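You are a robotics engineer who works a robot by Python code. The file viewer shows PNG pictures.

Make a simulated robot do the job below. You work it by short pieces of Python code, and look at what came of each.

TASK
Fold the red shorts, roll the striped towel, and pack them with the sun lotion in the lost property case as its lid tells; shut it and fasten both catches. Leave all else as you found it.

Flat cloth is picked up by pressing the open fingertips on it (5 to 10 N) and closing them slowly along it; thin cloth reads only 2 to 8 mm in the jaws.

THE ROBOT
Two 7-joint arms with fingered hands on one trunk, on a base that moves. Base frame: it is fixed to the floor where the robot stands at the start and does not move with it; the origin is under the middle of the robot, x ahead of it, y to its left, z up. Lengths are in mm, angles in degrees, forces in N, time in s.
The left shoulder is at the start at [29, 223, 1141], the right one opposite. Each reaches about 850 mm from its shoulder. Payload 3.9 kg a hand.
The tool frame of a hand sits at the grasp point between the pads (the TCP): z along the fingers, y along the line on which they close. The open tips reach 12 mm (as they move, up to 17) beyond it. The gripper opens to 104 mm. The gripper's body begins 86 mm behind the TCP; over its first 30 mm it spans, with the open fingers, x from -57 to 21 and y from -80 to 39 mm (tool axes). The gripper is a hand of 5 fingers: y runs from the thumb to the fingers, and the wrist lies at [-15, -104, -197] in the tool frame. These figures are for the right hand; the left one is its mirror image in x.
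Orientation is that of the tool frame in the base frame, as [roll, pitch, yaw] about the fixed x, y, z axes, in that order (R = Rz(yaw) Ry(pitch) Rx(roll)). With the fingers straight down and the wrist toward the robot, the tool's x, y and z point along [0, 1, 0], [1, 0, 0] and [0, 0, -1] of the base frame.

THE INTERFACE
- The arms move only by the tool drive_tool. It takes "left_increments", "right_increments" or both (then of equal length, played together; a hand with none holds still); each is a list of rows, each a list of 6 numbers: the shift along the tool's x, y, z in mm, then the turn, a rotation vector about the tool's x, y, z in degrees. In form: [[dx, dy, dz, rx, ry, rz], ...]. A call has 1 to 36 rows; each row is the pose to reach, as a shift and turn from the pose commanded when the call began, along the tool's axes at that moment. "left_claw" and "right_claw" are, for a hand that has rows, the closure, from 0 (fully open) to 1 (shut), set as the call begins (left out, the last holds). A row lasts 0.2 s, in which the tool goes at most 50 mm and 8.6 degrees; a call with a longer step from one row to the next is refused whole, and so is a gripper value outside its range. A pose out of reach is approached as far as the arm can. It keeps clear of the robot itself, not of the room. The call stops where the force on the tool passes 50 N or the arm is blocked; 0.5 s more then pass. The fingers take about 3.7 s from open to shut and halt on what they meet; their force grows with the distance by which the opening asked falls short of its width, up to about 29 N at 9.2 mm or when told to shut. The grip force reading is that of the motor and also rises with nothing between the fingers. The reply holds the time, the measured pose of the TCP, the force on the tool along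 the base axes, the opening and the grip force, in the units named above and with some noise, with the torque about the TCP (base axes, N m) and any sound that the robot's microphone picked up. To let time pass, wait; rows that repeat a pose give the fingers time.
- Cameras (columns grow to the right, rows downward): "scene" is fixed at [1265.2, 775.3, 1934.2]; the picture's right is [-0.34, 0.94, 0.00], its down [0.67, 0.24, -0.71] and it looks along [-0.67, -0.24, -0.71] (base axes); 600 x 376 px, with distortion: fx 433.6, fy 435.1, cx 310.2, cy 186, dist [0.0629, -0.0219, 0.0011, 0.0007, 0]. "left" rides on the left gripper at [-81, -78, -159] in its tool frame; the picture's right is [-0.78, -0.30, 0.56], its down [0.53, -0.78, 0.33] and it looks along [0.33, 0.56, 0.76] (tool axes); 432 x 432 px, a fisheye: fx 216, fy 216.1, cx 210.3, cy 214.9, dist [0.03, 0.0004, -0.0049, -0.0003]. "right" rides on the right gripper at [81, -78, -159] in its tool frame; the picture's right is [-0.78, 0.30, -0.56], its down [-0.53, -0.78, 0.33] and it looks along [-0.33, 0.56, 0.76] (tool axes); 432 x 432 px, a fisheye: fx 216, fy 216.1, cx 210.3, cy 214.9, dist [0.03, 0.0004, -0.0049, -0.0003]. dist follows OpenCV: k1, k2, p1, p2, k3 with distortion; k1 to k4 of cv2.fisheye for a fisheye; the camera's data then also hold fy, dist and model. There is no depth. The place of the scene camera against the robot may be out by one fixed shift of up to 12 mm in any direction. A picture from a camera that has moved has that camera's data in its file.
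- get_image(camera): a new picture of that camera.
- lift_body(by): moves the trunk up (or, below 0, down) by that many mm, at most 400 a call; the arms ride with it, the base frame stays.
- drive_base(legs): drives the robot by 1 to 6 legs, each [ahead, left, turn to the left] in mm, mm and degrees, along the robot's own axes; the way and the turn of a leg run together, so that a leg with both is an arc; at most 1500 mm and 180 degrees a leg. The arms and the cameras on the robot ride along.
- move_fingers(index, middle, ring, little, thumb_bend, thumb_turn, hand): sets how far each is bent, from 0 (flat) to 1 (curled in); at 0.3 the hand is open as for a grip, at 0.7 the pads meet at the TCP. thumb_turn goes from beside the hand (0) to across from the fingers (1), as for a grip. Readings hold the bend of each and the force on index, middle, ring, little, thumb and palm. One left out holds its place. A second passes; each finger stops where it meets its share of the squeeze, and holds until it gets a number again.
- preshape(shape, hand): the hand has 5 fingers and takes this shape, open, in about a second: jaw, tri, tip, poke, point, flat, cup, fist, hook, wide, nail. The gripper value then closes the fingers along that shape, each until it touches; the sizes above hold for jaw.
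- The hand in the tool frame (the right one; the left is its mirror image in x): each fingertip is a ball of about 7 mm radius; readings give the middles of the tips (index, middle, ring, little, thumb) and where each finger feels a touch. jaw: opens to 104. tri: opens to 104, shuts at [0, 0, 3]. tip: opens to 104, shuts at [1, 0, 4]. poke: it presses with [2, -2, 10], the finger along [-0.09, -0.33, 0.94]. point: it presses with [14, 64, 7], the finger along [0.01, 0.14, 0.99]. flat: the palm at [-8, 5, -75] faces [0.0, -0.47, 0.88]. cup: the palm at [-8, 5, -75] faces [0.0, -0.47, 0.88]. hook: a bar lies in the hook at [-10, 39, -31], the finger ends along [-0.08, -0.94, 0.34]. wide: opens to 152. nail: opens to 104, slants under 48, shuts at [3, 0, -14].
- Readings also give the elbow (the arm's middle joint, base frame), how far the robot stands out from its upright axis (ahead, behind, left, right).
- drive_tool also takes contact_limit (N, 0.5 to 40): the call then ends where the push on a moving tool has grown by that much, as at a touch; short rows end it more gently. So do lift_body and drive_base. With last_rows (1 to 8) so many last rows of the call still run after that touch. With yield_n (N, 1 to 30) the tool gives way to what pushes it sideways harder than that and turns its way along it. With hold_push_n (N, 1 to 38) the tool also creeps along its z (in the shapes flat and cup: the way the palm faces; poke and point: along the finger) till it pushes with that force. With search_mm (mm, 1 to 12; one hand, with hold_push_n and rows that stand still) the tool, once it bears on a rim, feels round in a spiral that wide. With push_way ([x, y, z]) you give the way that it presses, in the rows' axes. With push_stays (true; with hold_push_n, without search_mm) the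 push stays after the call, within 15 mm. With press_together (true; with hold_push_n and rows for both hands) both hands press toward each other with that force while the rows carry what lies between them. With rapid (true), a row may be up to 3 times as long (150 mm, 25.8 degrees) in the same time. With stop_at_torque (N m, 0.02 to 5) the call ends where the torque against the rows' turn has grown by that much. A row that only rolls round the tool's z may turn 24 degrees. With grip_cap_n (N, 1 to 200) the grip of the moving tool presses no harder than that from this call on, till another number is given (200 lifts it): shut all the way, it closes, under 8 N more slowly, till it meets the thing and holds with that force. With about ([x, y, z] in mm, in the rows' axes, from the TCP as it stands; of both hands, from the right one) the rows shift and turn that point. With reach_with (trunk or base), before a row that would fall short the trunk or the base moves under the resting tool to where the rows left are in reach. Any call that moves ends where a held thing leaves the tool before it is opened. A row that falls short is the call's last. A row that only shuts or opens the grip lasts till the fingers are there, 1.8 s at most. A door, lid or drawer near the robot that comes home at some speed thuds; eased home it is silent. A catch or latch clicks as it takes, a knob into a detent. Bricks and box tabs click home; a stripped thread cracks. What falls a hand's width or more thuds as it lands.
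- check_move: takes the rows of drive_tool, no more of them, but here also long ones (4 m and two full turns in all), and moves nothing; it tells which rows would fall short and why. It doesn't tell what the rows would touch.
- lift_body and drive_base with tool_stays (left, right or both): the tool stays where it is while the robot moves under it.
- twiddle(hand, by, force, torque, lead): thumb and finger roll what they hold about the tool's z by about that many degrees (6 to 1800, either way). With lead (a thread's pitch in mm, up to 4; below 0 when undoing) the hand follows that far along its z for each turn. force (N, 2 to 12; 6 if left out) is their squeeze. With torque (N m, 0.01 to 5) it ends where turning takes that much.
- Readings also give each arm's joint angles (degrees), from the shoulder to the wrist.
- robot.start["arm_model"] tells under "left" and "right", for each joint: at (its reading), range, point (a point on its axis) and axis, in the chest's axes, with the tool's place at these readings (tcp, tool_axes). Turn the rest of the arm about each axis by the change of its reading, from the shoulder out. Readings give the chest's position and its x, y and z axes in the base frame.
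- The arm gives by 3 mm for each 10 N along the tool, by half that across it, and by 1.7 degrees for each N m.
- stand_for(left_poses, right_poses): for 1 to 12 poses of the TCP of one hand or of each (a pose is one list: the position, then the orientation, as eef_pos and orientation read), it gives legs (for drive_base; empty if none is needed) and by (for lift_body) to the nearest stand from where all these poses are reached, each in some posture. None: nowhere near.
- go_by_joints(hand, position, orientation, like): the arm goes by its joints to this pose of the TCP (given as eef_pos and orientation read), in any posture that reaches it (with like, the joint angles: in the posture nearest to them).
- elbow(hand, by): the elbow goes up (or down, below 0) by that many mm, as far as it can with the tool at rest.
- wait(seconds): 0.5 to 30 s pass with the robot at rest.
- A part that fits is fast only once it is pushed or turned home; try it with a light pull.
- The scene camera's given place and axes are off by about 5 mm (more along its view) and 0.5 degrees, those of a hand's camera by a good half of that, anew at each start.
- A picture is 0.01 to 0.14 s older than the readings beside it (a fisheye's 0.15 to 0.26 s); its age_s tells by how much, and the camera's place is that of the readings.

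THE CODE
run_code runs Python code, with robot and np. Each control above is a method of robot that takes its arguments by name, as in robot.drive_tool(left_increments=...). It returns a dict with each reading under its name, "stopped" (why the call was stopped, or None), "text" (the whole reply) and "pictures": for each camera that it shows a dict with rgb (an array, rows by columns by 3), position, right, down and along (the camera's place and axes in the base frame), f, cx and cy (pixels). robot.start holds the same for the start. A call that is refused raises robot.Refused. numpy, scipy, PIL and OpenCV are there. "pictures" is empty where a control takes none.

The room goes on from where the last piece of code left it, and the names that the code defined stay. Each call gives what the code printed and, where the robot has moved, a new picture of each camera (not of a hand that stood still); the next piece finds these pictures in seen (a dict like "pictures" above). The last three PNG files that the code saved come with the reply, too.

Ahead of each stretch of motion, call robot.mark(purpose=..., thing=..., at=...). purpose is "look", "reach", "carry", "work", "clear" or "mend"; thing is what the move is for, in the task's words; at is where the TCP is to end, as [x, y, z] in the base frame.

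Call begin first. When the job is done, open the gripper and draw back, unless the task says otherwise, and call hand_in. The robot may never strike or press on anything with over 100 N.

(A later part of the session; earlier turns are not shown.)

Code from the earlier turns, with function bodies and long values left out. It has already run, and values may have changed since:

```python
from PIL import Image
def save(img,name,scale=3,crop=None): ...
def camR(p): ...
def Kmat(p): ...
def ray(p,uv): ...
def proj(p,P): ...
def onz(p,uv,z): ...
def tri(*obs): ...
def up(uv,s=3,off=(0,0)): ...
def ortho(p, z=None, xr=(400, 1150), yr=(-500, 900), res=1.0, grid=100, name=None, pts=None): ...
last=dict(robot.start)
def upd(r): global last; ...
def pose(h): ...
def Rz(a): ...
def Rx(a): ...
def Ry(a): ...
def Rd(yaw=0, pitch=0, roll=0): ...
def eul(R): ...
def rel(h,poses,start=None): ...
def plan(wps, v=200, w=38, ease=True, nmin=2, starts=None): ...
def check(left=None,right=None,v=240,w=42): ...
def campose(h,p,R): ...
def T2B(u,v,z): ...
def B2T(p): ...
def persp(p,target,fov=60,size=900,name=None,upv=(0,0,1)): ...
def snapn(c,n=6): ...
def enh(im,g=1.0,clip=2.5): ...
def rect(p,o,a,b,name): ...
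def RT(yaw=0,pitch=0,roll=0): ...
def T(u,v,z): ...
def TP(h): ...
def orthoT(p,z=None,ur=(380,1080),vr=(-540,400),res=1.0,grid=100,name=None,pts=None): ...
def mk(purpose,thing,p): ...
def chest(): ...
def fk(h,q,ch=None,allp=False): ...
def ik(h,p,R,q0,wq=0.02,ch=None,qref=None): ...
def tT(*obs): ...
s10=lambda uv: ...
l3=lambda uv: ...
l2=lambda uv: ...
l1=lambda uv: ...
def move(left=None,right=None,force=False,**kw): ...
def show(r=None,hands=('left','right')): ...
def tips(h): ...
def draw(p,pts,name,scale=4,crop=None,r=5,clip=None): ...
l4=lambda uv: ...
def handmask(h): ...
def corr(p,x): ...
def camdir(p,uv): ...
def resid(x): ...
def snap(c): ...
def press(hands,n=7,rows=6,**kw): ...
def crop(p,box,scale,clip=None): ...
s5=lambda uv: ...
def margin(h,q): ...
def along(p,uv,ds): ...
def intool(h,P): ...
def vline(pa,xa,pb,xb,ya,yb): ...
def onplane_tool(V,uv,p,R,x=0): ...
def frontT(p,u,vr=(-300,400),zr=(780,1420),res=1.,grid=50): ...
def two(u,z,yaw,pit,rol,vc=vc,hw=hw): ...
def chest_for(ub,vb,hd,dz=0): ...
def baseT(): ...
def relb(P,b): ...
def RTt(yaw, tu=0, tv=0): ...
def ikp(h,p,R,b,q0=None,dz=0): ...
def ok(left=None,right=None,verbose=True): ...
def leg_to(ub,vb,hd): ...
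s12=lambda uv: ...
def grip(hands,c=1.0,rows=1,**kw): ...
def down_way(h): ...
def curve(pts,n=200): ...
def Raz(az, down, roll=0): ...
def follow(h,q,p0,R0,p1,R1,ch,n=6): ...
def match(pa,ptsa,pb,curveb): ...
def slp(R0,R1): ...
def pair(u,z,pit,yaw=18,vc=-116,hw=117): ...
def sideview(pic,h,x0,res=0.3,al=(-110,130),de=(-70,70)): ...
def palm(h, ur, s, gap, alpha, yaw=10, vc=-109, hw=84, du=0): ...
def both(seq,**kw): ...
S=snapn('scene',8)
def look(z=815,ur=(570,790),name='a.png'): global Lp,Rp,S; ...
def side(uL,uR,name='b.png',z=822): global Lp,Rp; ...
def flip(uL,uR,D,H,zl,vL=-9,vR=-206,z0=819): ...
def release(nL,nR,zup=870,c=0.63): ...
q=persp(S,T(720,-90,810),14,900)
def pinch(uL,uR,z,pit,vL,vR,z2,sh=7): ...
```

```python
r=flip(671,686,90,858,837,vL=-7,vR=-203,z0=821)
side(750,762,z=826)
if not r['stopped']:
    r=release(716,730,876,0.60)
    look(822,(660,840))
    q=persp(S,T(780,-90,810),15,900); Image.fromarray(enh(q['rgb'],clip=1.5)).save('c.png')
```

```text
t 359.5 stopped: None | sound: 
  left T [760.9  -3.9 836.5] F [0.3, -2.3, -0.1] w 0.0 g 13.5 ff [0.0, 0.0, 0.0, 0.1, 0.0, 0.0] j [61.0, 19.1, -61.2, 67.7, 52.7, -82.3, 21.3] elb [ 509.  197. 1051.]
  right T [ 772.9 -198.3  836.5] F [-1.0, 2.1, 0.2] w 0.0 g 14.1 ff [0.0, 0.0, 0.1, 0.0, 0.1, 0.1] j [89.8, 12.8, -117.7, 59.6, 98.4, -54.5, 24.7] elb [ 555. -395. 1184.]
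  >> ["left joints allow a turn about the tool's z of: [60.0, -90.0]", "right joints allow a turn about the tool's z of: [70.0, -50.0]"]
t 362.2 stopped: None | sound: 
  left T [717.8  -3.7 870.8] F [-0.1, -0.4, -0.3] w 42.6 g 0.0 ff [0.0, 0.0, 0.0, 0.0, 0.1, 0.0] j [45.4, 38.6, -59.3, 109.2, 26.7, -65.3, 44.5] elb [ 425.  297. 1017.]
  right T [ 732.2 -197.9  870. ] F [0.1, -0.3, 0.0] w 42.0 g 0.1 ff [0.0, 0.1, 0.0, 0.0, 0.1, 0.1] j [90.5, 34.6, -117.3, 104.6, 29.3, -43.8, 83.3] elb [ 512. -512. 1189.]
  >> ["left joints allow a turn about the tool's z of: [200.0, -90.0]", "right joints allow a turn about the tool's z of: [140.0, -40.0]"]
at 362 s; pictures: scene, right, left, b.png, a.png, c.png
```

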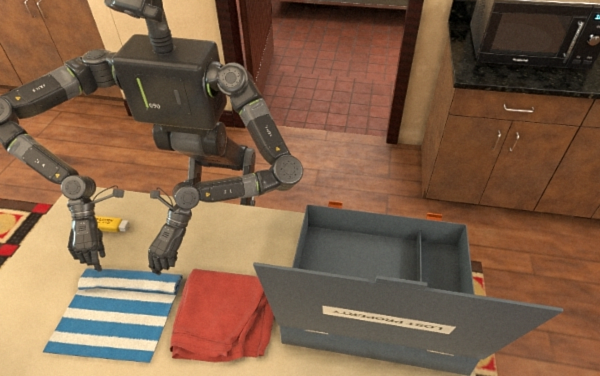

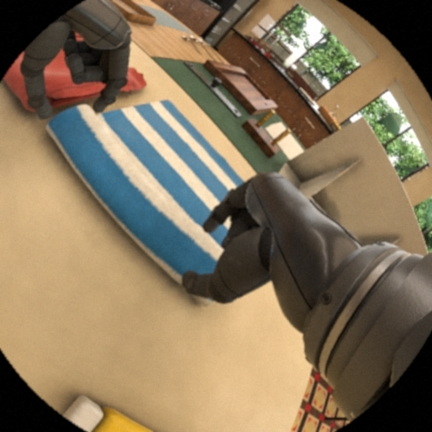

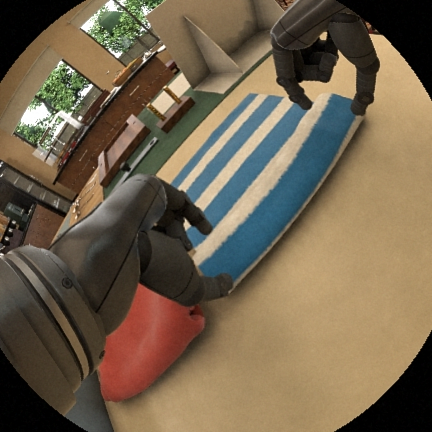

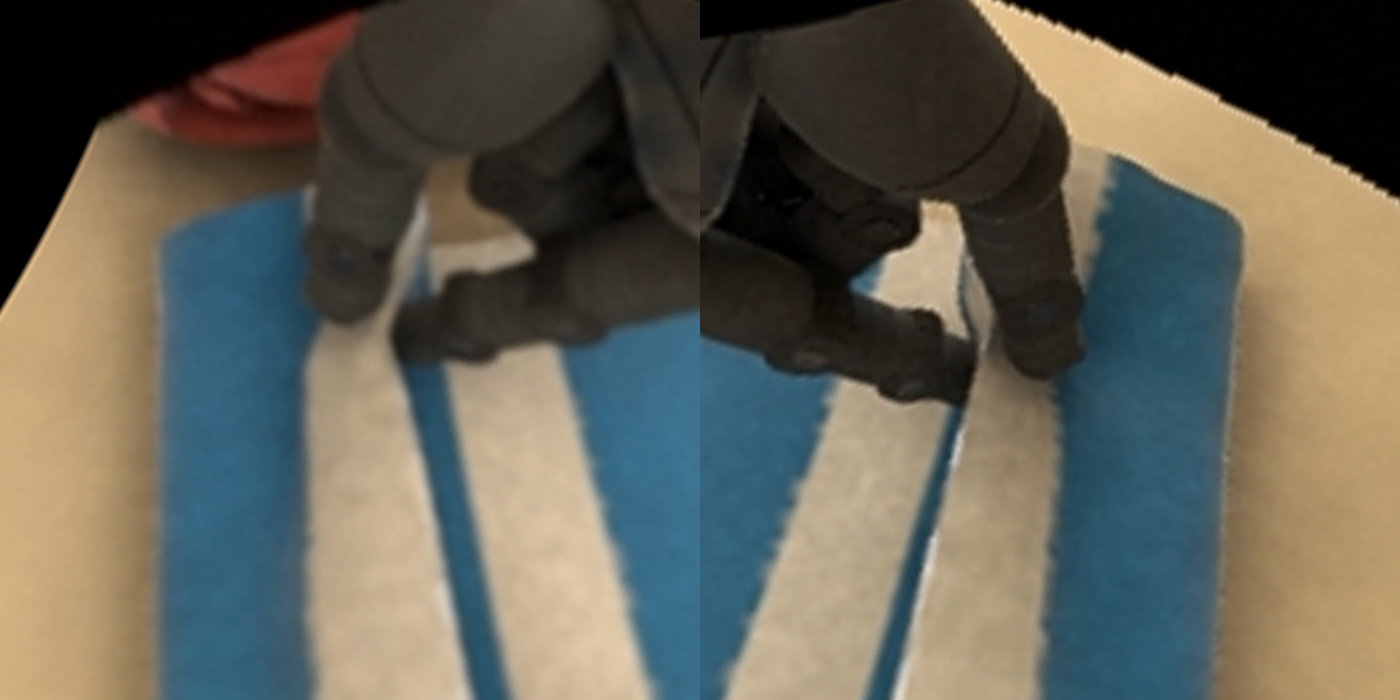

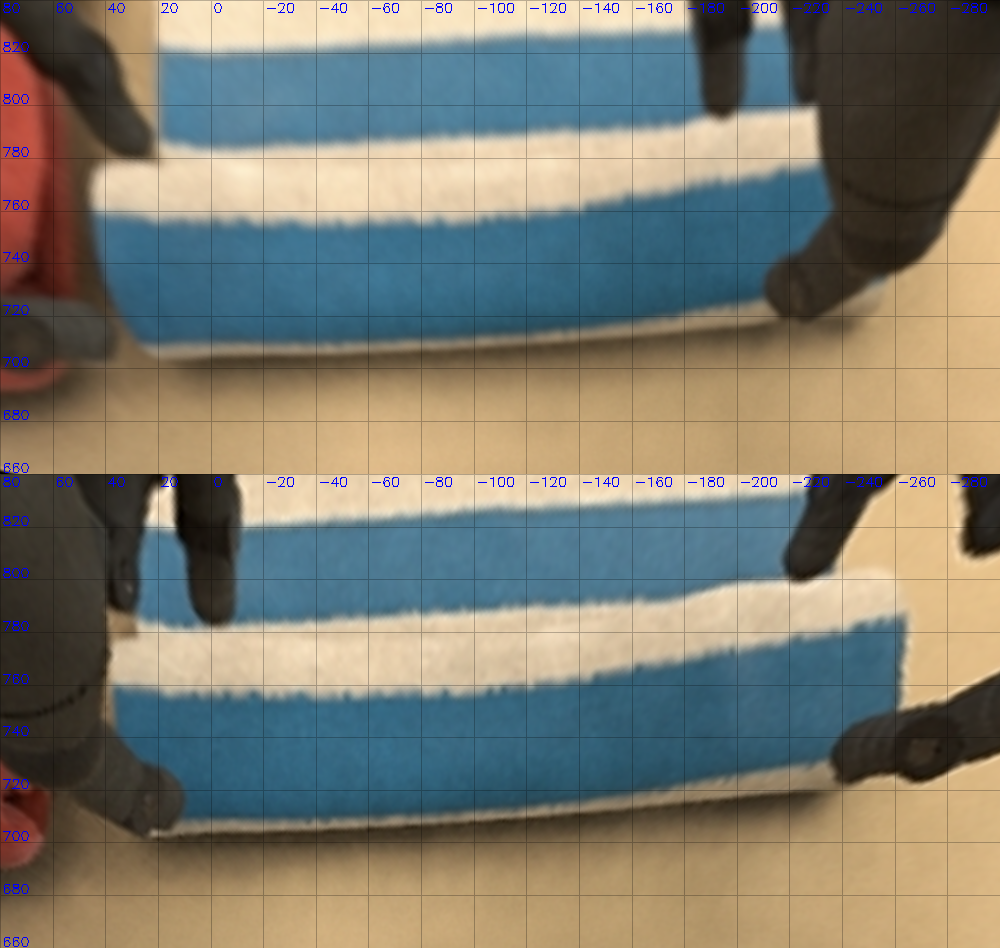

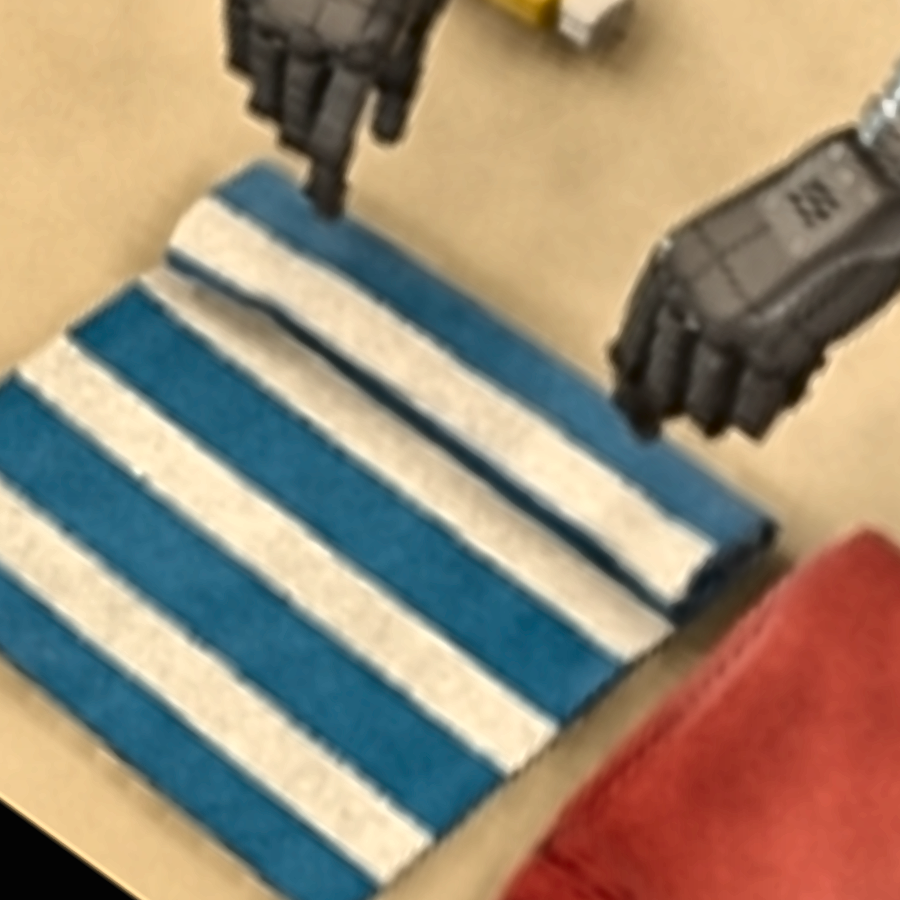

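```python
r=pinch(713,730,821.5,16,-4,-200,823,sh=9)
side(722,738,z=824)
good=(not r['stopped']) and all(last[h+'_fingertips'][0][1]>0 for h in ('left','right'))
if good:
    r=flip(722,739,94,862,840,vL=-6,vR=-199,z0=823)
    if not r['stopped']:
        r=release(768,782,882,0.58)
        look(825,(720,900))
        q=persp(S,T(830,-90,810),15,900); Image.fromarray(enh(q['rgb'],clip=1.5)).save('c.png')
```

```text
t 364.0 stopped: None | sound: 
  left T [713.3  -3.5 820.9] F [0.0, 0.2, 0.3] w 42.9 g 0.1 ff [0.0, 0.0, 0.0, 0.0, 0.0, 0.1] j [34.7, 39.1, -59.2, 107.5, 9.8, -52.2, 50.5] elb [387. 299. 987.]
  right T [ 729.8 -200.8  821. ] F [-0.1, -0.3, 0.9] w 42.3 g 0.0 ff [0.1, 0.0, 0.0, 0.0, 0.1, 0.1] j [78.1, 36.3, -114.1, 102.5, 6.7, -43.8, 92.9] elb [ 498. -519. 1132.]
  >> ["left joints allow a turn about the tool's z of: [40.0, -110.0]", "right joints allow a turn about the tool's z of: [140.0, -330.0]"]
t 366.6 stopped: None | sound: 
  left T [722.2  -5.  823.2] F [0.7, -1.1, 1.5] w 0.0 g 13.9 ff [0.0, 0.0, 0.0, 0.1, 0.1, 0.0] j [38.0, 37.9, -59.8, 105.1, 15.3, -54.3, 47.7] elb [401. 294. 992.]
  right T [ 738.8 -198.8  823. ] F [-0.5, 0.7, 1.8] w 0.0 g 13.9 ff [0.1, 0.1, 0.1, 0.0, 0.0, 0.0] j [80.5, 34.6, -115.1, 100.0, 13.1, -41.8, 90.1] elb [ 506. -511. 1142.]
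  >> ["left joints allow a turn about the tool's z of: [210.0, -110.0]", "right joints allow a turn about the tool's z of: [150.0, -340.0]"]
[-1.0, 7.0, 4.8] [-0.9, -10.5, 3.8] [1.1, 6.6, 5.3] [1.1, -9.7, 3.8]
t 369.4 stopped: None | sound: 
  left T [815.6  -1.9 839.9] F [-0.1, -2.1, 0.0] w 0.0 g 14.0 ff [0.0, 0.0, 0.0, 0.0, 0.1, 0.0] j [68.0, 10.5, -62.5, 45.0, 55.7, -76.9, 10.6] elb [ 535.  148. 1082.]
  right T [ 830.9 -194.7  839.3] F [-0.8, 1.7, 0.0] w 0.0 g 13.8 ff [0.0, 0.0, 0.1, 0.1, 0.0, 0.0] j [83.2, 0.9, -111.4, 28.3, 104.6, -60.9, 5.0] elb [ 556. -326. 1149.]
  >> ["left joints allow a turn about the tool's z of: [30.0, -60.0]", "right joints allow a turn about the tool's z of: [40.0, -10.0]"]
t 372.1 stopped: None | sound: 
  left T [770.3  -2.5 875.6] F [-0.4, -0.3, -0.5] w 44.4 g 0.0 ff [0.1, 0.0, 0.0, 0.1, 0.0, 0.0] j [51.0, 35.1, -60.6, 97.9, 31.4, -60.3, 39.9] elb [ 450.  280. 1030.]
  right T [ 783.5 -195.5  876.4] F [0.0, -0.1, -0.2] w 44.7 g 0.1 ff [0.0, 0.0, 0.1, 0.1, 0.0, 0.0] j [92.1, 30.0, -117.9, 93.0, 37.9, -37.1, 76.5] elb [ 525. -489. 1197.]
  >> ["left joints allow a turn about the tool's z of: [140.0, -90.0]", "right joints allow a turn about the tool's z of: [150.0, -30.0]"]
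at 372 s; pictures: scene, right, left, b.png, a.png, c.png
```

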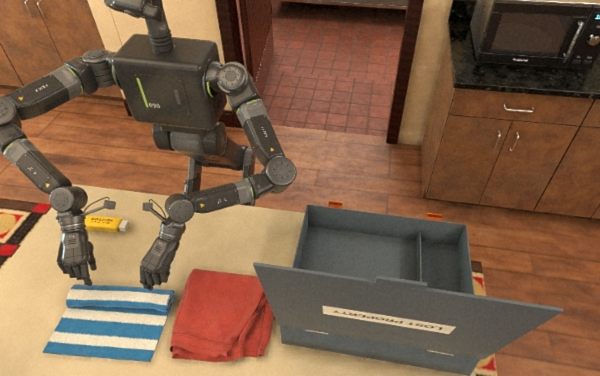

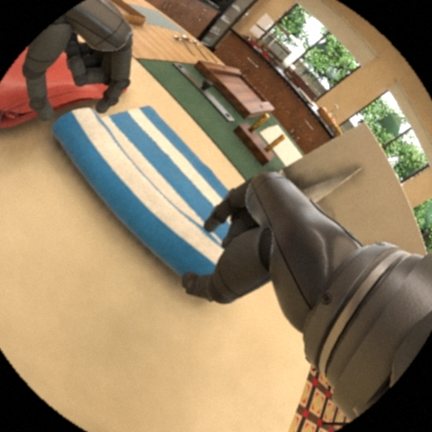

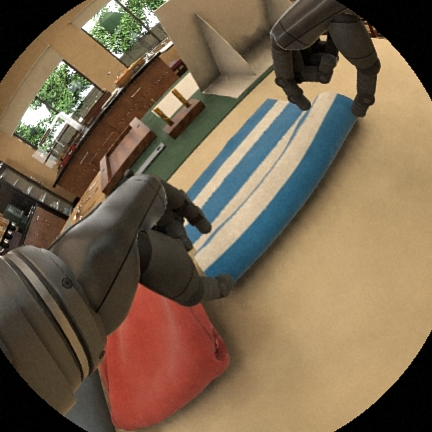

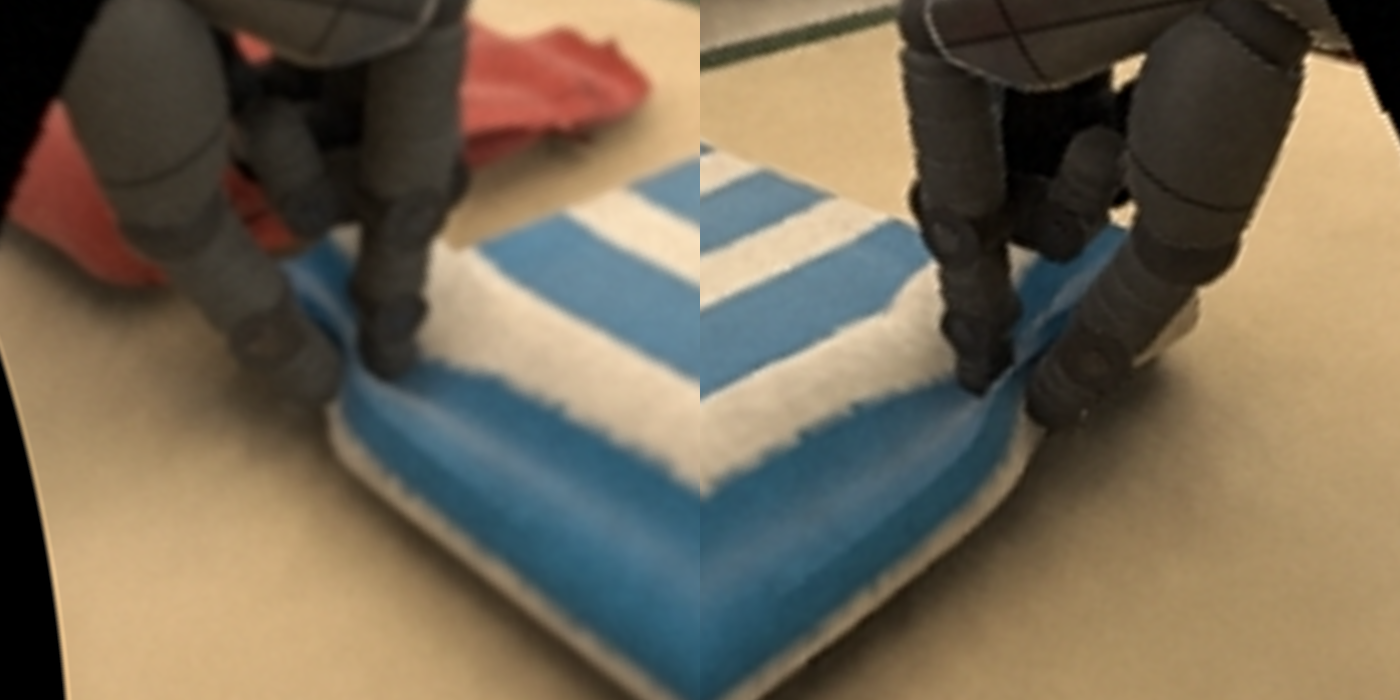

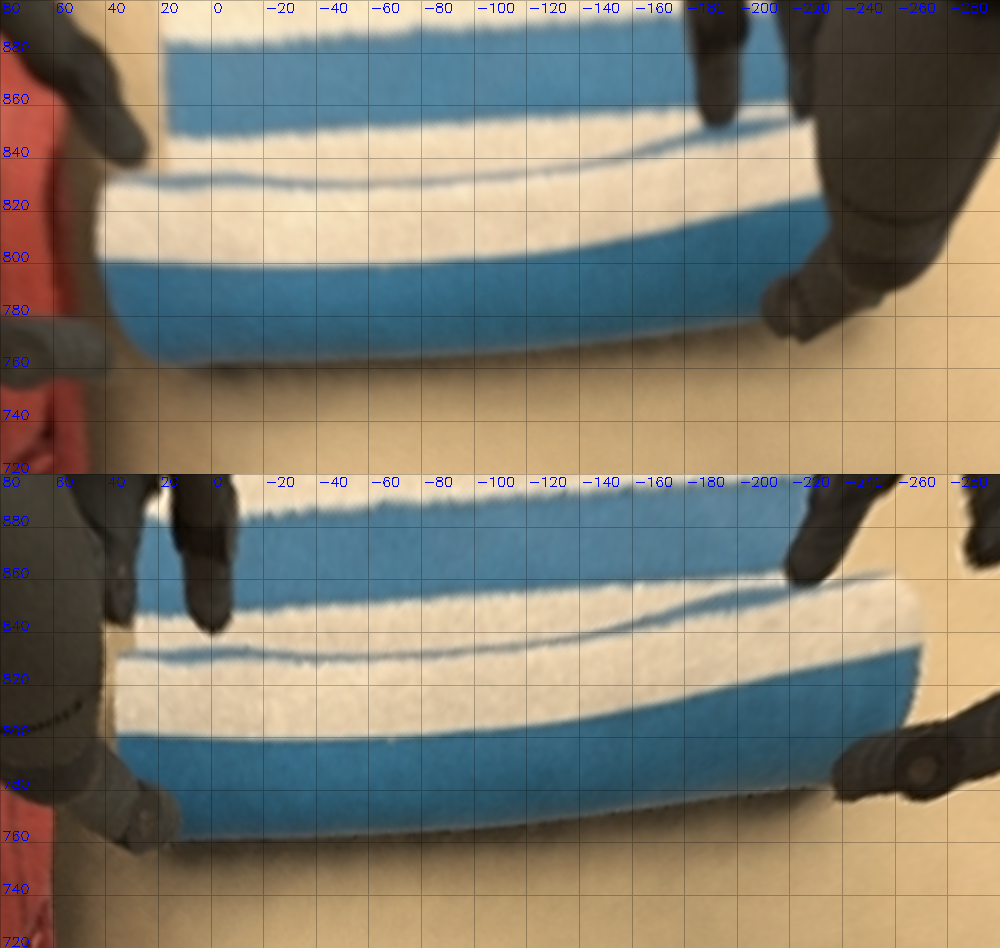

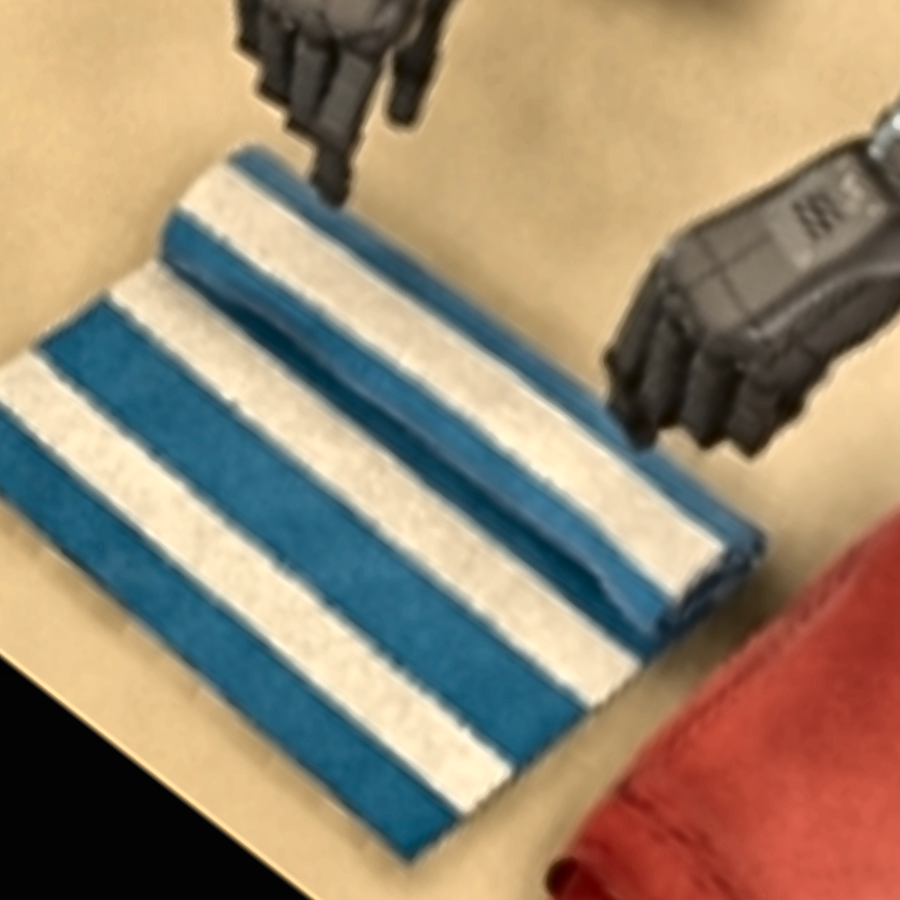

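```python
r=pinch(772,789,822.5,18,-3,-198,825,sh=9)
side(781,797,z=826)
good=(not r['stopped']) and all(last[h+'_fingertips'][0][1]>0 for h in ('left','right'))
def flip2(uL,uR,back,D,H,zl,vL,vR,z0,dv=0,du=0):
    path=[(-.6*back,z0+3,12),(-back,z0+8,8),(-back+.08*D,z0+.58*(H-z0),1),(-back+.38*D,H,-8),(-back+.74*D,H-4,-18),(-back+D,zl,-24)]
    Lw=[(T(uL+a,vL+dv*min(1,(i+1)/2),z),RT(-19,p)) for i,(a,z,p) in enumerate(path)]
    Rw=[(T(uR+a+du*min(1,(i+1)/2),vR+dv*min(1,(i+1)/2)+.5*i,z),RT(21,p)) for i,(a,z,p) in enumerate(path)]
    mk('work','striped towel',Rw[-1][0]); return move(left=Lw,right=Rw,v=80,w=26)
if good:
    r=flip2(781,798,65,98,866,843,-4,-197,825,dv=-8,du=-6)
    if not r['stopped']:
        r=release(764,775,888,0.56)
        look(828,(720,900))
        q=persp(S,T(810,-90,810),15,900); Image.fromarray(enh(q['rgb'],clip=1.5)).save('c.png')
```

```text
t 374.0 stopped: None | sound: 
  left T [772.1  -2.3 823.2] F [-0.6, 0.0, 0.0] w 44.4 g 0.0 ff [0.1, 0.0, 0.0, 0.1, 0.0, 0.1] j [40.2, 35.2, -59.2, 95.9, 13.9, -45.6, 46.3] elb [414. 280. 992.]
  right T [ 788.8 -198.6  822.2] F [0.3, -0.3, 0.4] w 44.7 g 0.1 ff [0.0, 0.0, 0.0, 0.0, 0.0, 0.0] j [76.8, 32.5, -110.3, 90.0, 9.3, -35.8, 88.9] elb [ 508. -500. 1124.]
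  >> ["left joints allow a turn about the tool's z of: [30.0, -190.0]", "right joints allow a turn about the tool's z of: [170.0, -140.0]"]
t 376.8 stopped: None | sound: 
  left T [780.8  -3.2 825.3] F [0.7, 0.2, 2.0] w 0.6 g 13.6 ff [0.0, 0.1, 0.1, 0.0, 0.0, 0.1] j [43.3, 33.8, -60.2, 93.3, 18.6, -48.2, 43.9] elb [428. 274. 999.]
  right T [ 797.8 -196.2  825.4] F [-0.1, 0.7, 2.3] w 0.0 g 14.6 ff [0.1, 0.0, 0.0, 0.0, 0.1, 0.1] j [79.4, 30.8, -112.1, 87.3, 15.9, -33.5, 86.0] elb [ 515. -492. 1135.]
  >> ["left joints allow a turn about the tool's z of: [30.0, -180.0]", "right joints allow a turn about the tool's z of: [150.0, -110.0]"]
[-15.8, 9.2, 4.4] [-3.0, -5.2, 2.9] [0.4, 10.1, 5.2] [1.1, -11.5, 3.6]
t 381.2 stopped: None | sound: 
  left T [813.2 -12.3 842.9] F [0.1, -1.6, 0.0] w 0.0 g 14.1 ff [0.1, 0.1, 0.0, 0.0, 0.0, 0.0] j [67.3, 11.1, -62.4, 48.6, 54.5, -76.8, 13.1] elb [ 532.  152. 1078.]
  right T [ 825.5 -202.8  843.1] F [-0.8, 1.6, -0.1] w 0.0 g 14.1 ff [0.1, 0.0, 0.0, 0.0, 0.0, 0.0] j [85.1, 5.8, -111.6, 38.1, 101.1, -58.9, 11.6] elb [ 558. -354. 1159.]
  >> ["left joints allow a turn about the tool's z of: [30.0, -60.0]", "right joints allow a turn about the tool's z of: [50.0, -20.0]"]
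t 384.3 stopped: None | sound: 
  left T [766.1 -12.  882. ] F [-0.2, -0.4, 0.2] w 45.6 g 0.0 ff [0.2, 0.0, 0.0, 0.0, 0.0, 0.0] j [51.7, 34.4, -60.9, 98.9, 31.4, -61.9, 40.7] elb [ 454.  276. 1032.]
  right T [ 776.2 -203.3  882.5] F [-0.3, 0.1, 0.3] w 47.4 g 0.0 ff [0.0, 0.0, 0.1, 0.0, 0.0, 0.0] j [94.4, 31.1, -120.0, 95.2, 39.0, -36.6, 77.1] elb [ 522. -494. 1209.]
  >> ["left joints allow a turn about the tool's z of: [150.0, -160.0]", "right joints allow a turn about the tool's z of: [160.0, -30.0]"]
at 384 s; pictures: scene, right, left, b.png, a.png, c.png
```

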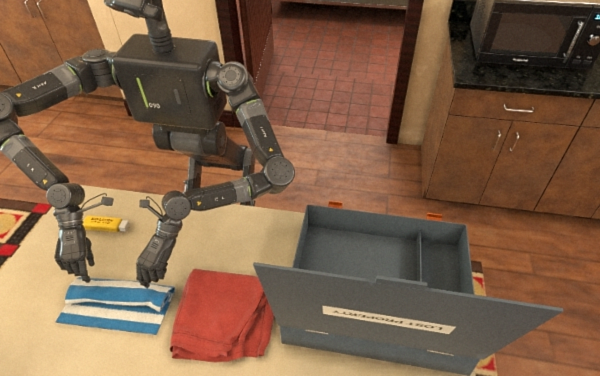

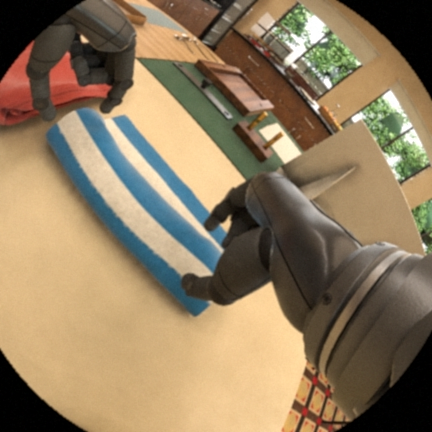

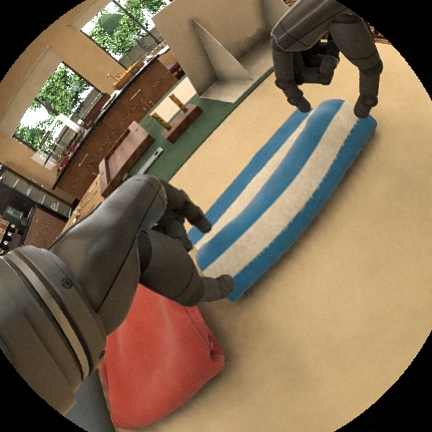

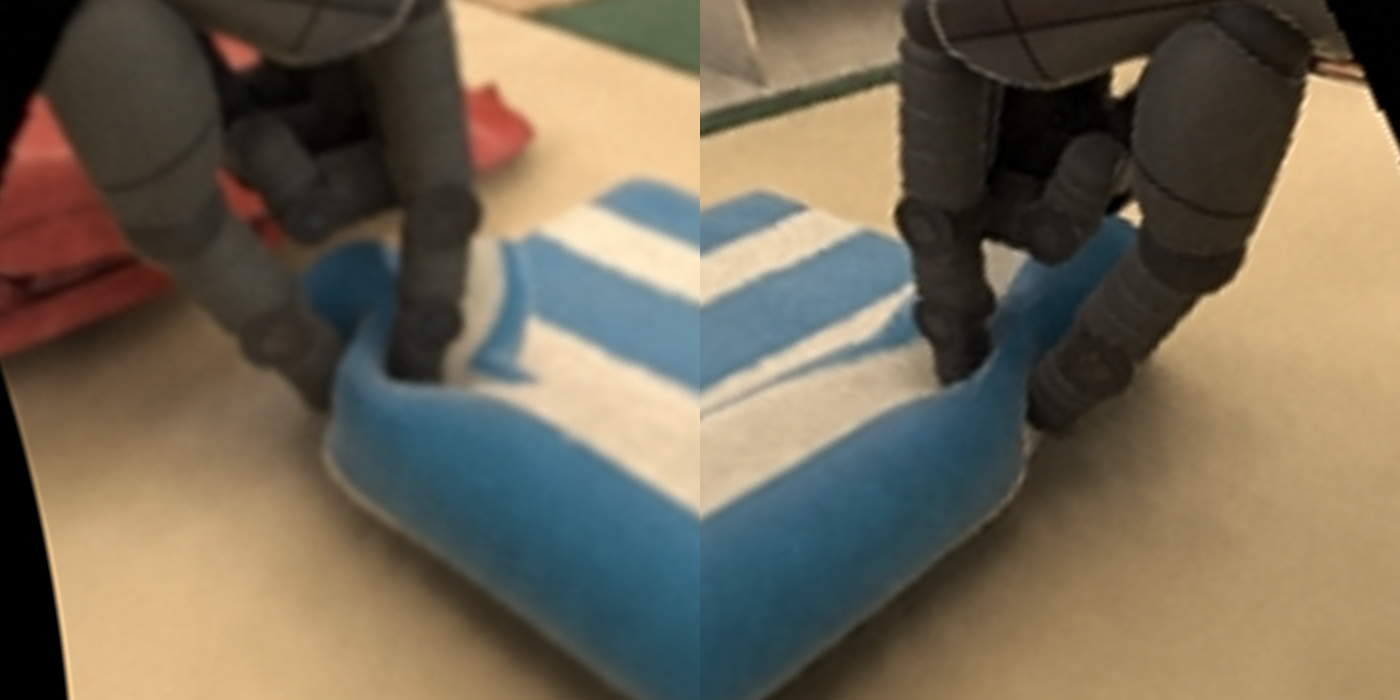

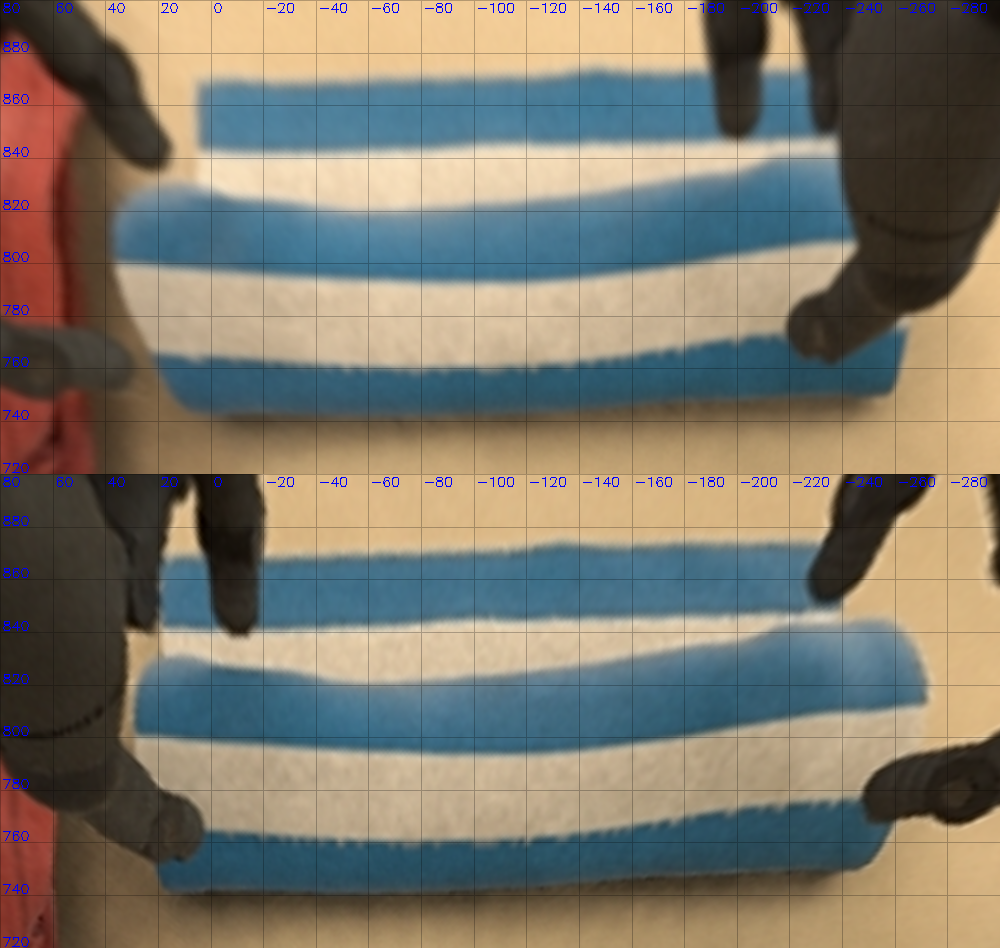

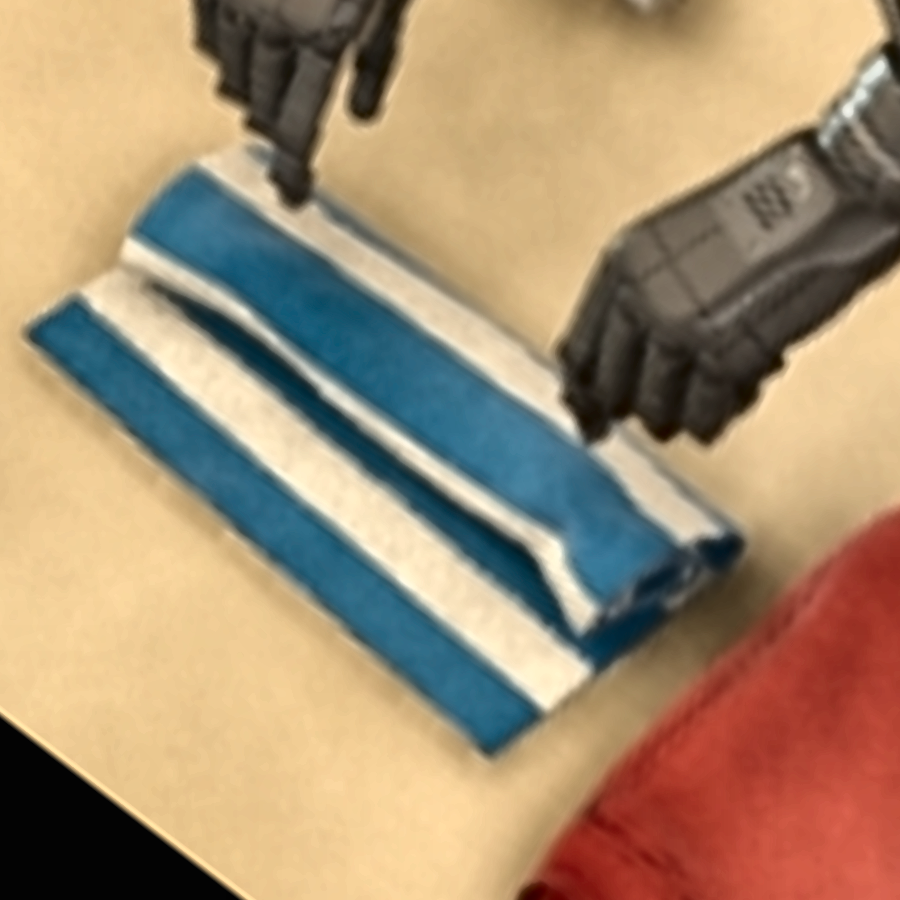

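```python
uL,uR,z,pit,vL,vR=751,759,823,18,-14,-208
mk('work','striped towel',T(uR+8,vR,826))
r=move(left=[(T(uL+2,vL,z+30),RT(-18,pit-2)),(T(uL,vL,z),RT(-18,pit))],right=[(T(uR+2,vR,z+30),RT(21,pit-2)),(T(uR,vR,z),RT(21,pit))],v=50)
r=move(left=[(T(uL+8,vL-1,826),RT(-18,pit-3))],right=[(T(uR+8,vR+1,826),RT(21,pit-3))],v=6,lc=0.92,rc=0.92,ease=False,hold=2)
print(last['left_fingertips'][0],last['left_fingertips'][4],last['right_fingertips'][0],last['right_fingertips'][4])
side(760,768,z=826)
```

```text
t 386.5 stopped: None | sound: 
  left T [750.9 -14.2 823.7] F [0.1, -0.5, 0.6] w 45.6 g 0.0 ff [0.1, 0.1, 0.1, 0.0, 0.1, 0.1] j [38.8, 35.4, -60.2, 100.2, 10.7, -49.0, 49.7] elb [408. 282. 988.]
  right T [ 759.1 -207.7  823. ] F [-0.2, -0.1, 0.2] w 47.7 g 0.0 ff [0.0, 0.1, 0.1, 0.1, 0.0, 0.1] j [77.1, 36.0, -112.5, 97.6, 3.9, -40.2, 94.5] elb [ 498. -518. 1127.]
  >> ["left joints allow a turn about the tool's z of: [40.0, -140.0]", "right joints allow a turn about the tool's z of: [160.0, -330.0]"]
t 389.9 stopped: None | sound: 
  left T [758.9 -15.1 825.8] F [-0.7, -0.7, 0.6] w 6.6 g 0.9 ff [0.0, 0.0, 0.0, 0.1, 0.0, 0.1] j [42.4, 34.7, -62.2, 98.0, 15.1, -50.5, 48.2] elb [423. 278. 998.]
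  right T [ 767.4 -206.9  825. ] F [-0.5, 0.2, 0.7] w 2.7 g 0.2 ff [0.0, 0.0, 0.0, 0.0, 0.1, 0.0] j [80.5, 33.9, -114.5, 95.0, 12.5, -38.7, 90.8] elb [ 508. -508. 1141.]
  >> ["left joints allow a turn about the tool's z of: [40.0, -140.0]", "right joints allow a turn about the tool's z of: [160.0, -340.0]"]
[-1.0, 8.8, 4.2] [-0.8, -10.4, 3.6] [1.3, 8.1, 4.1] [-0.3, -12.1, 2.6]
at 390 s; pictures: scene, right, left, b.png
```

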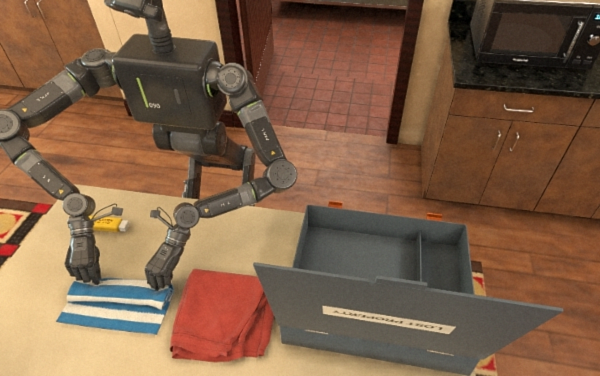

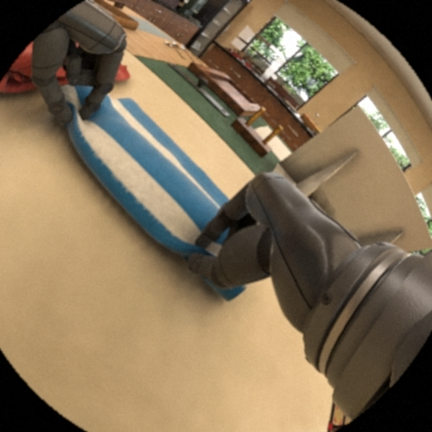

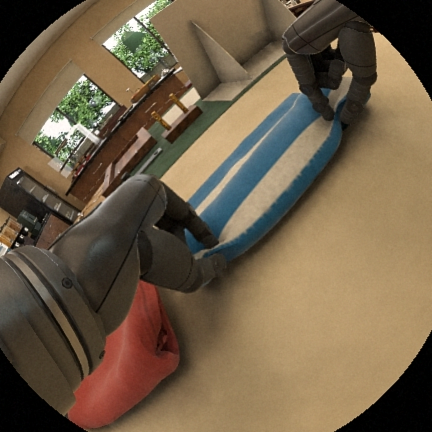

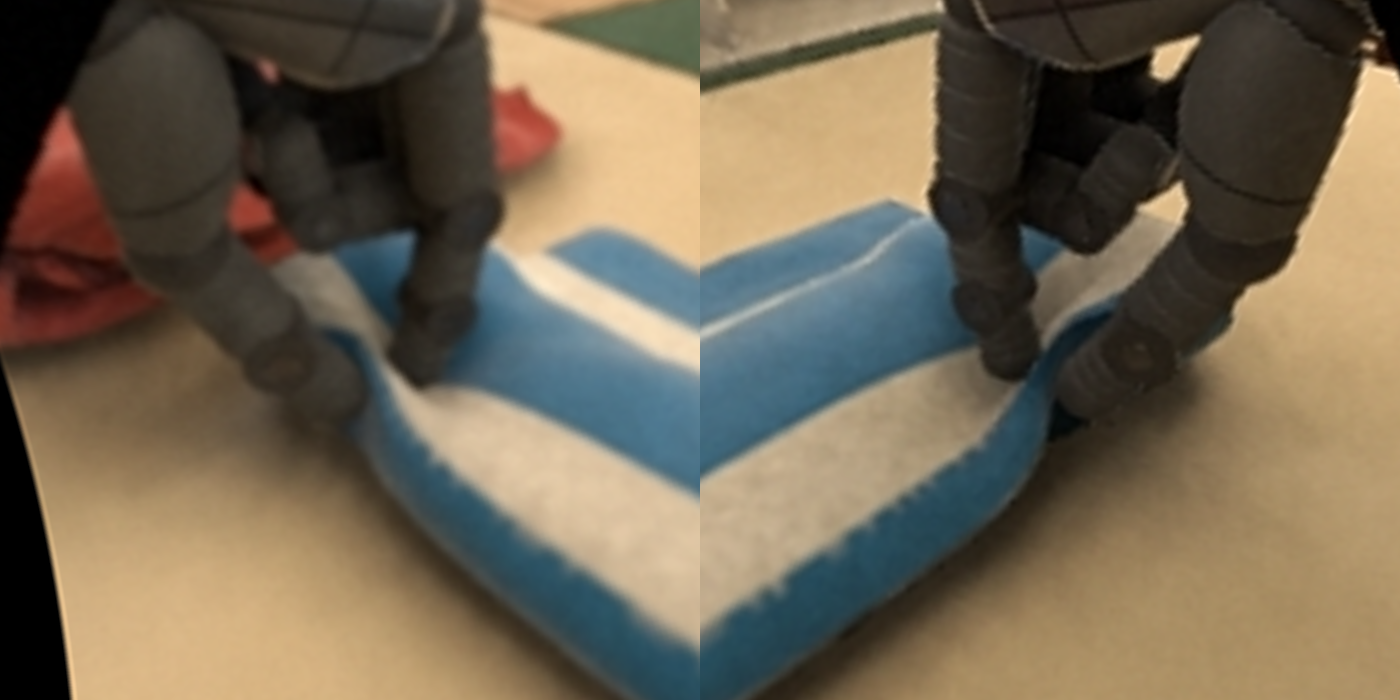

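```python
path=[(-4,827,14),(-30,829,12),(-52,834,8),(-43,853,1),(-11,872,-8),(28,867,-18),(56,843,-24)]
Lw=[(T(759+a,-15,z),RT(-19,p)) for i,(a,z,p) in enumerate(path)]
Rw=[(T(767+a-min(i,3),-207+.6*i,z),RT(21,p)) for i,(a,z,p) in enumerate(path)]
mk('work','striped towel',Rw[-1][0])
r=move(left=Lw,right=Rw,v=70,w=26,lc=1.0,rc=1.0)
print(last['left_fingertips'][0],last['left_fingertips'][4],last['right_fingertips'][0],last['right_fingertips'][4])
side(805,810,z=828)
S=snapn('scene',8); q=persp(S,T(800,-100,810),15,900); Image.fromarray(enh(q['rgb'],clip=1.5)).save('c.png')
```

```text
t 393.6 stopped: None | sound: 
  left T [815.4 -14.8 842.3] F [-0.4, -0.2, 0.4] w 4.5 g 13.7 ff [0.0, 0.1, 0.0, 0.0, 0.0, 0.0] j [67.8, 9.9, -62.6, 46.1, 55.1, -76.5, 12.1] elb [ 534.  144. 1081.]
  right T [ 820.2 -203.1  843.2] F [-0.5, -0.1, 0.2] w 1.5 g 13.2 ff [0.0, 0.0, 0.0, 0.0, 0.1, 0.0] j [86.1, 6.8, -113.6, 41.0, 102.3, -57.8, 12.9] elb [ 558. -360. 1165.]
  >> ["left joints allow a turn about the tool's z of: [30.0, -60.0]", "right joints allow a turn about the tool's z of: [50.0, -20.0]"]
[-1.5, 7.1, 3.4] [-0.7, -8.6, 3.0] [1.6, 4.7, 2.9] [1.3, -11.3, 3.1]
at 394 s; pictures: scene, right, left, b.png, c.png
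```

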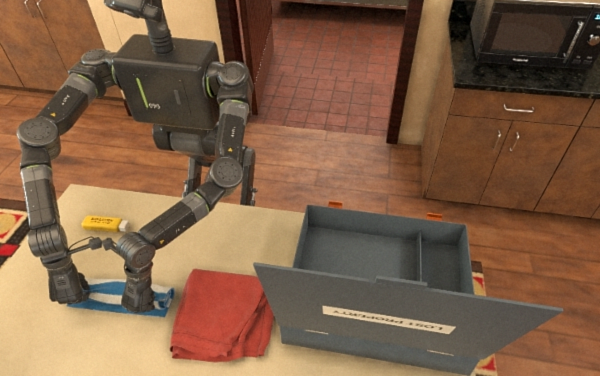

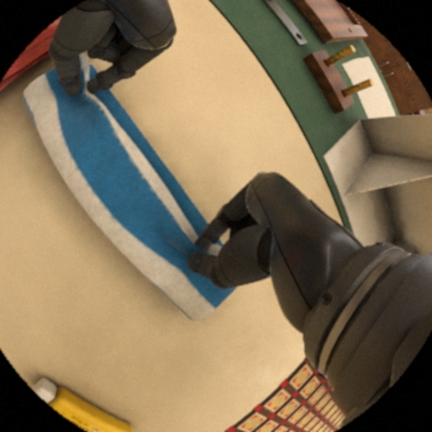

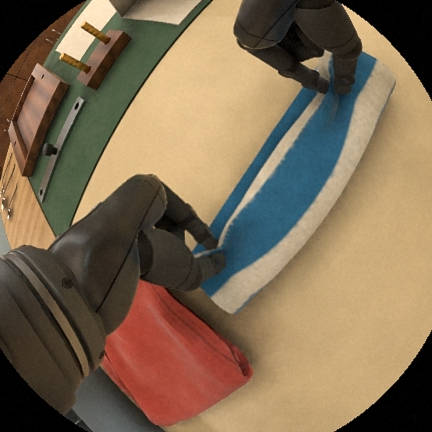

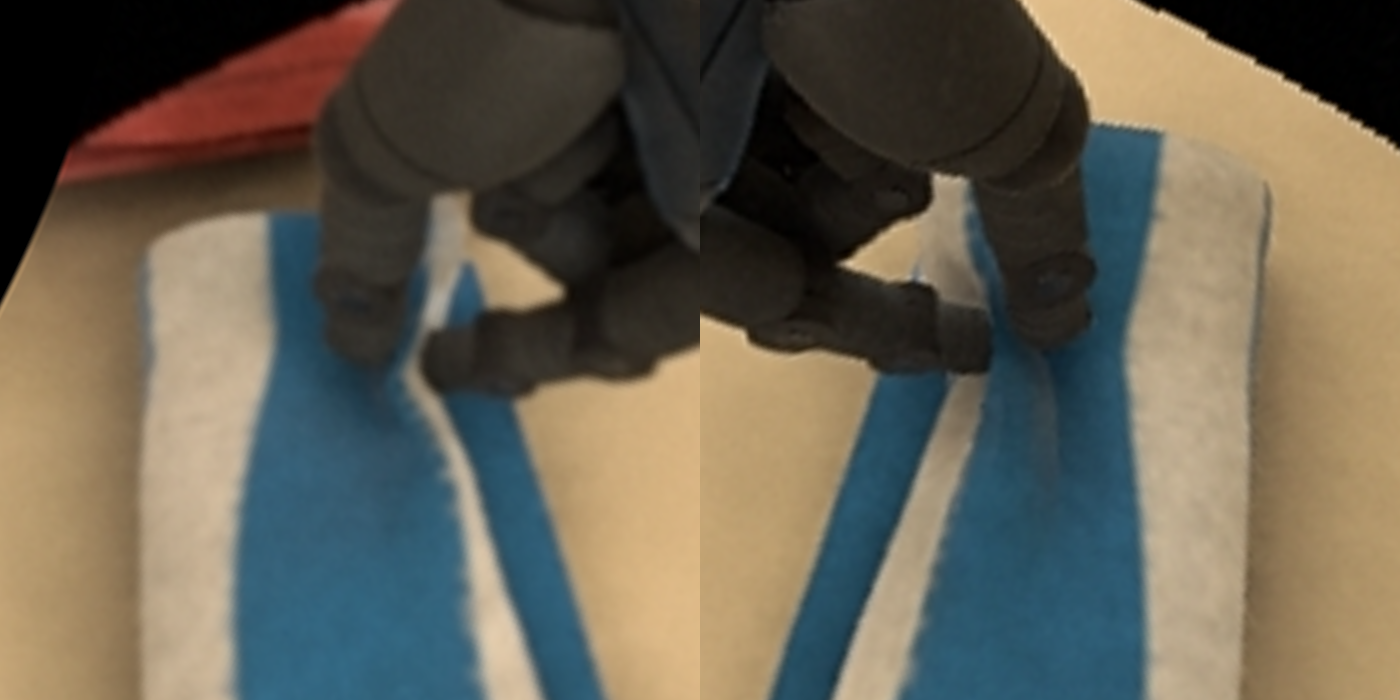

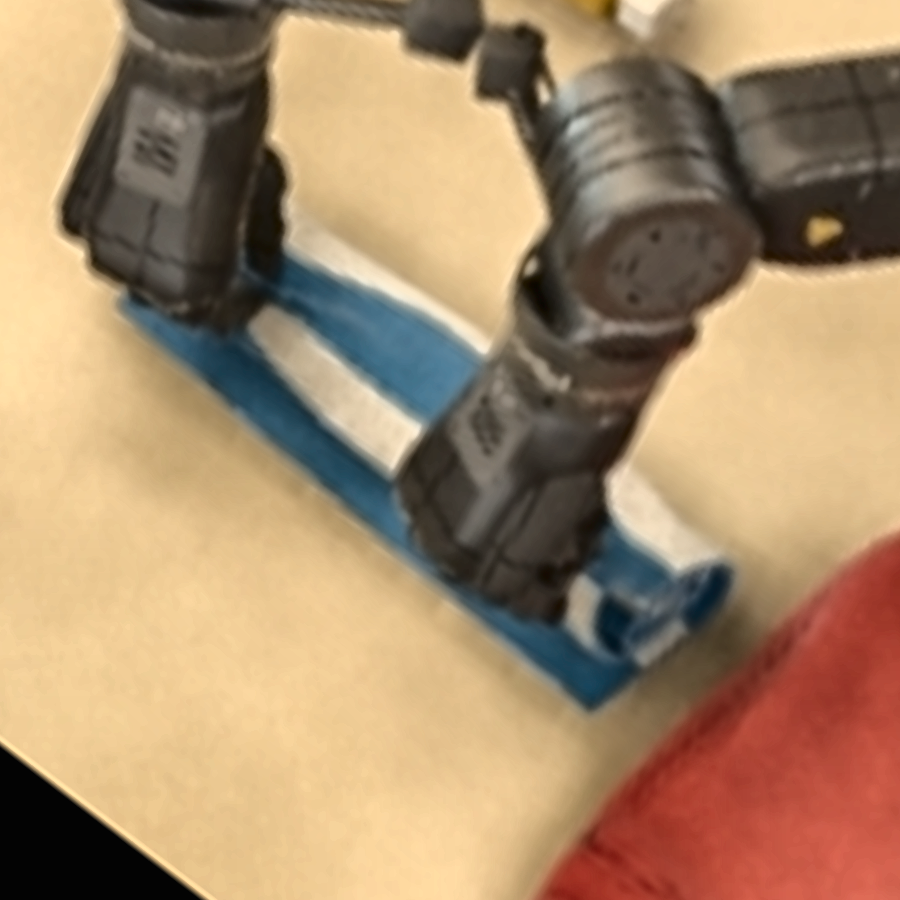

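```python
Lw=[(T(835,-15,843),RT(-19,-19)),(T(850,-15,836),RT(-19,-14))]; Rw=[(T(839,-203,843),RT(21,-19)),(T(853,-203,836),RT(21,-14))]
mk('work','striped towel',Rw[-1][0])
r=move(left=Lw,right=Rw,v=50,w=20)
side(830,835,z=828)
S=snapn('scene',8); q=persp(S,T(820,-100,810),15,900); Image.fromarray(enh(q['rgb'],clip=1.5)).save('c.png')
```

```text
t 395.8 stopped: None | sound: 
  left T [849.9 -15.1 836.1] F [-0.2, 0.0, -0.4] w 3.9 g 13.7 ff [0.0, 0.1, 0.1, 0.1, 0.0, 0.0] j [66.5, 10.7, -61.4, 45.9, 52.2, -66.4, 11.4] elb [ 531.  149. 1074.]
  right T [ 853.6 -203.2  836.4] F [-0.2, 0.2, 0.3] w 1.8 g 14.0 ff [0.0, 0.0, 0.0, 0.0, 0.0, 0.0] j [86.2, 8.5, -116.5, 43.1, 100.4, -45.5, 15.0] elb [ 557. -370. 1163.]
  >> ["left joints allow a turn about the tool's z of: [30.0, -60.0]", "right joints allow a turn about the tool's z of: [50.0, -20.0]"]
at 399 s; pictures: scene, right, left, b.png, c.png
```

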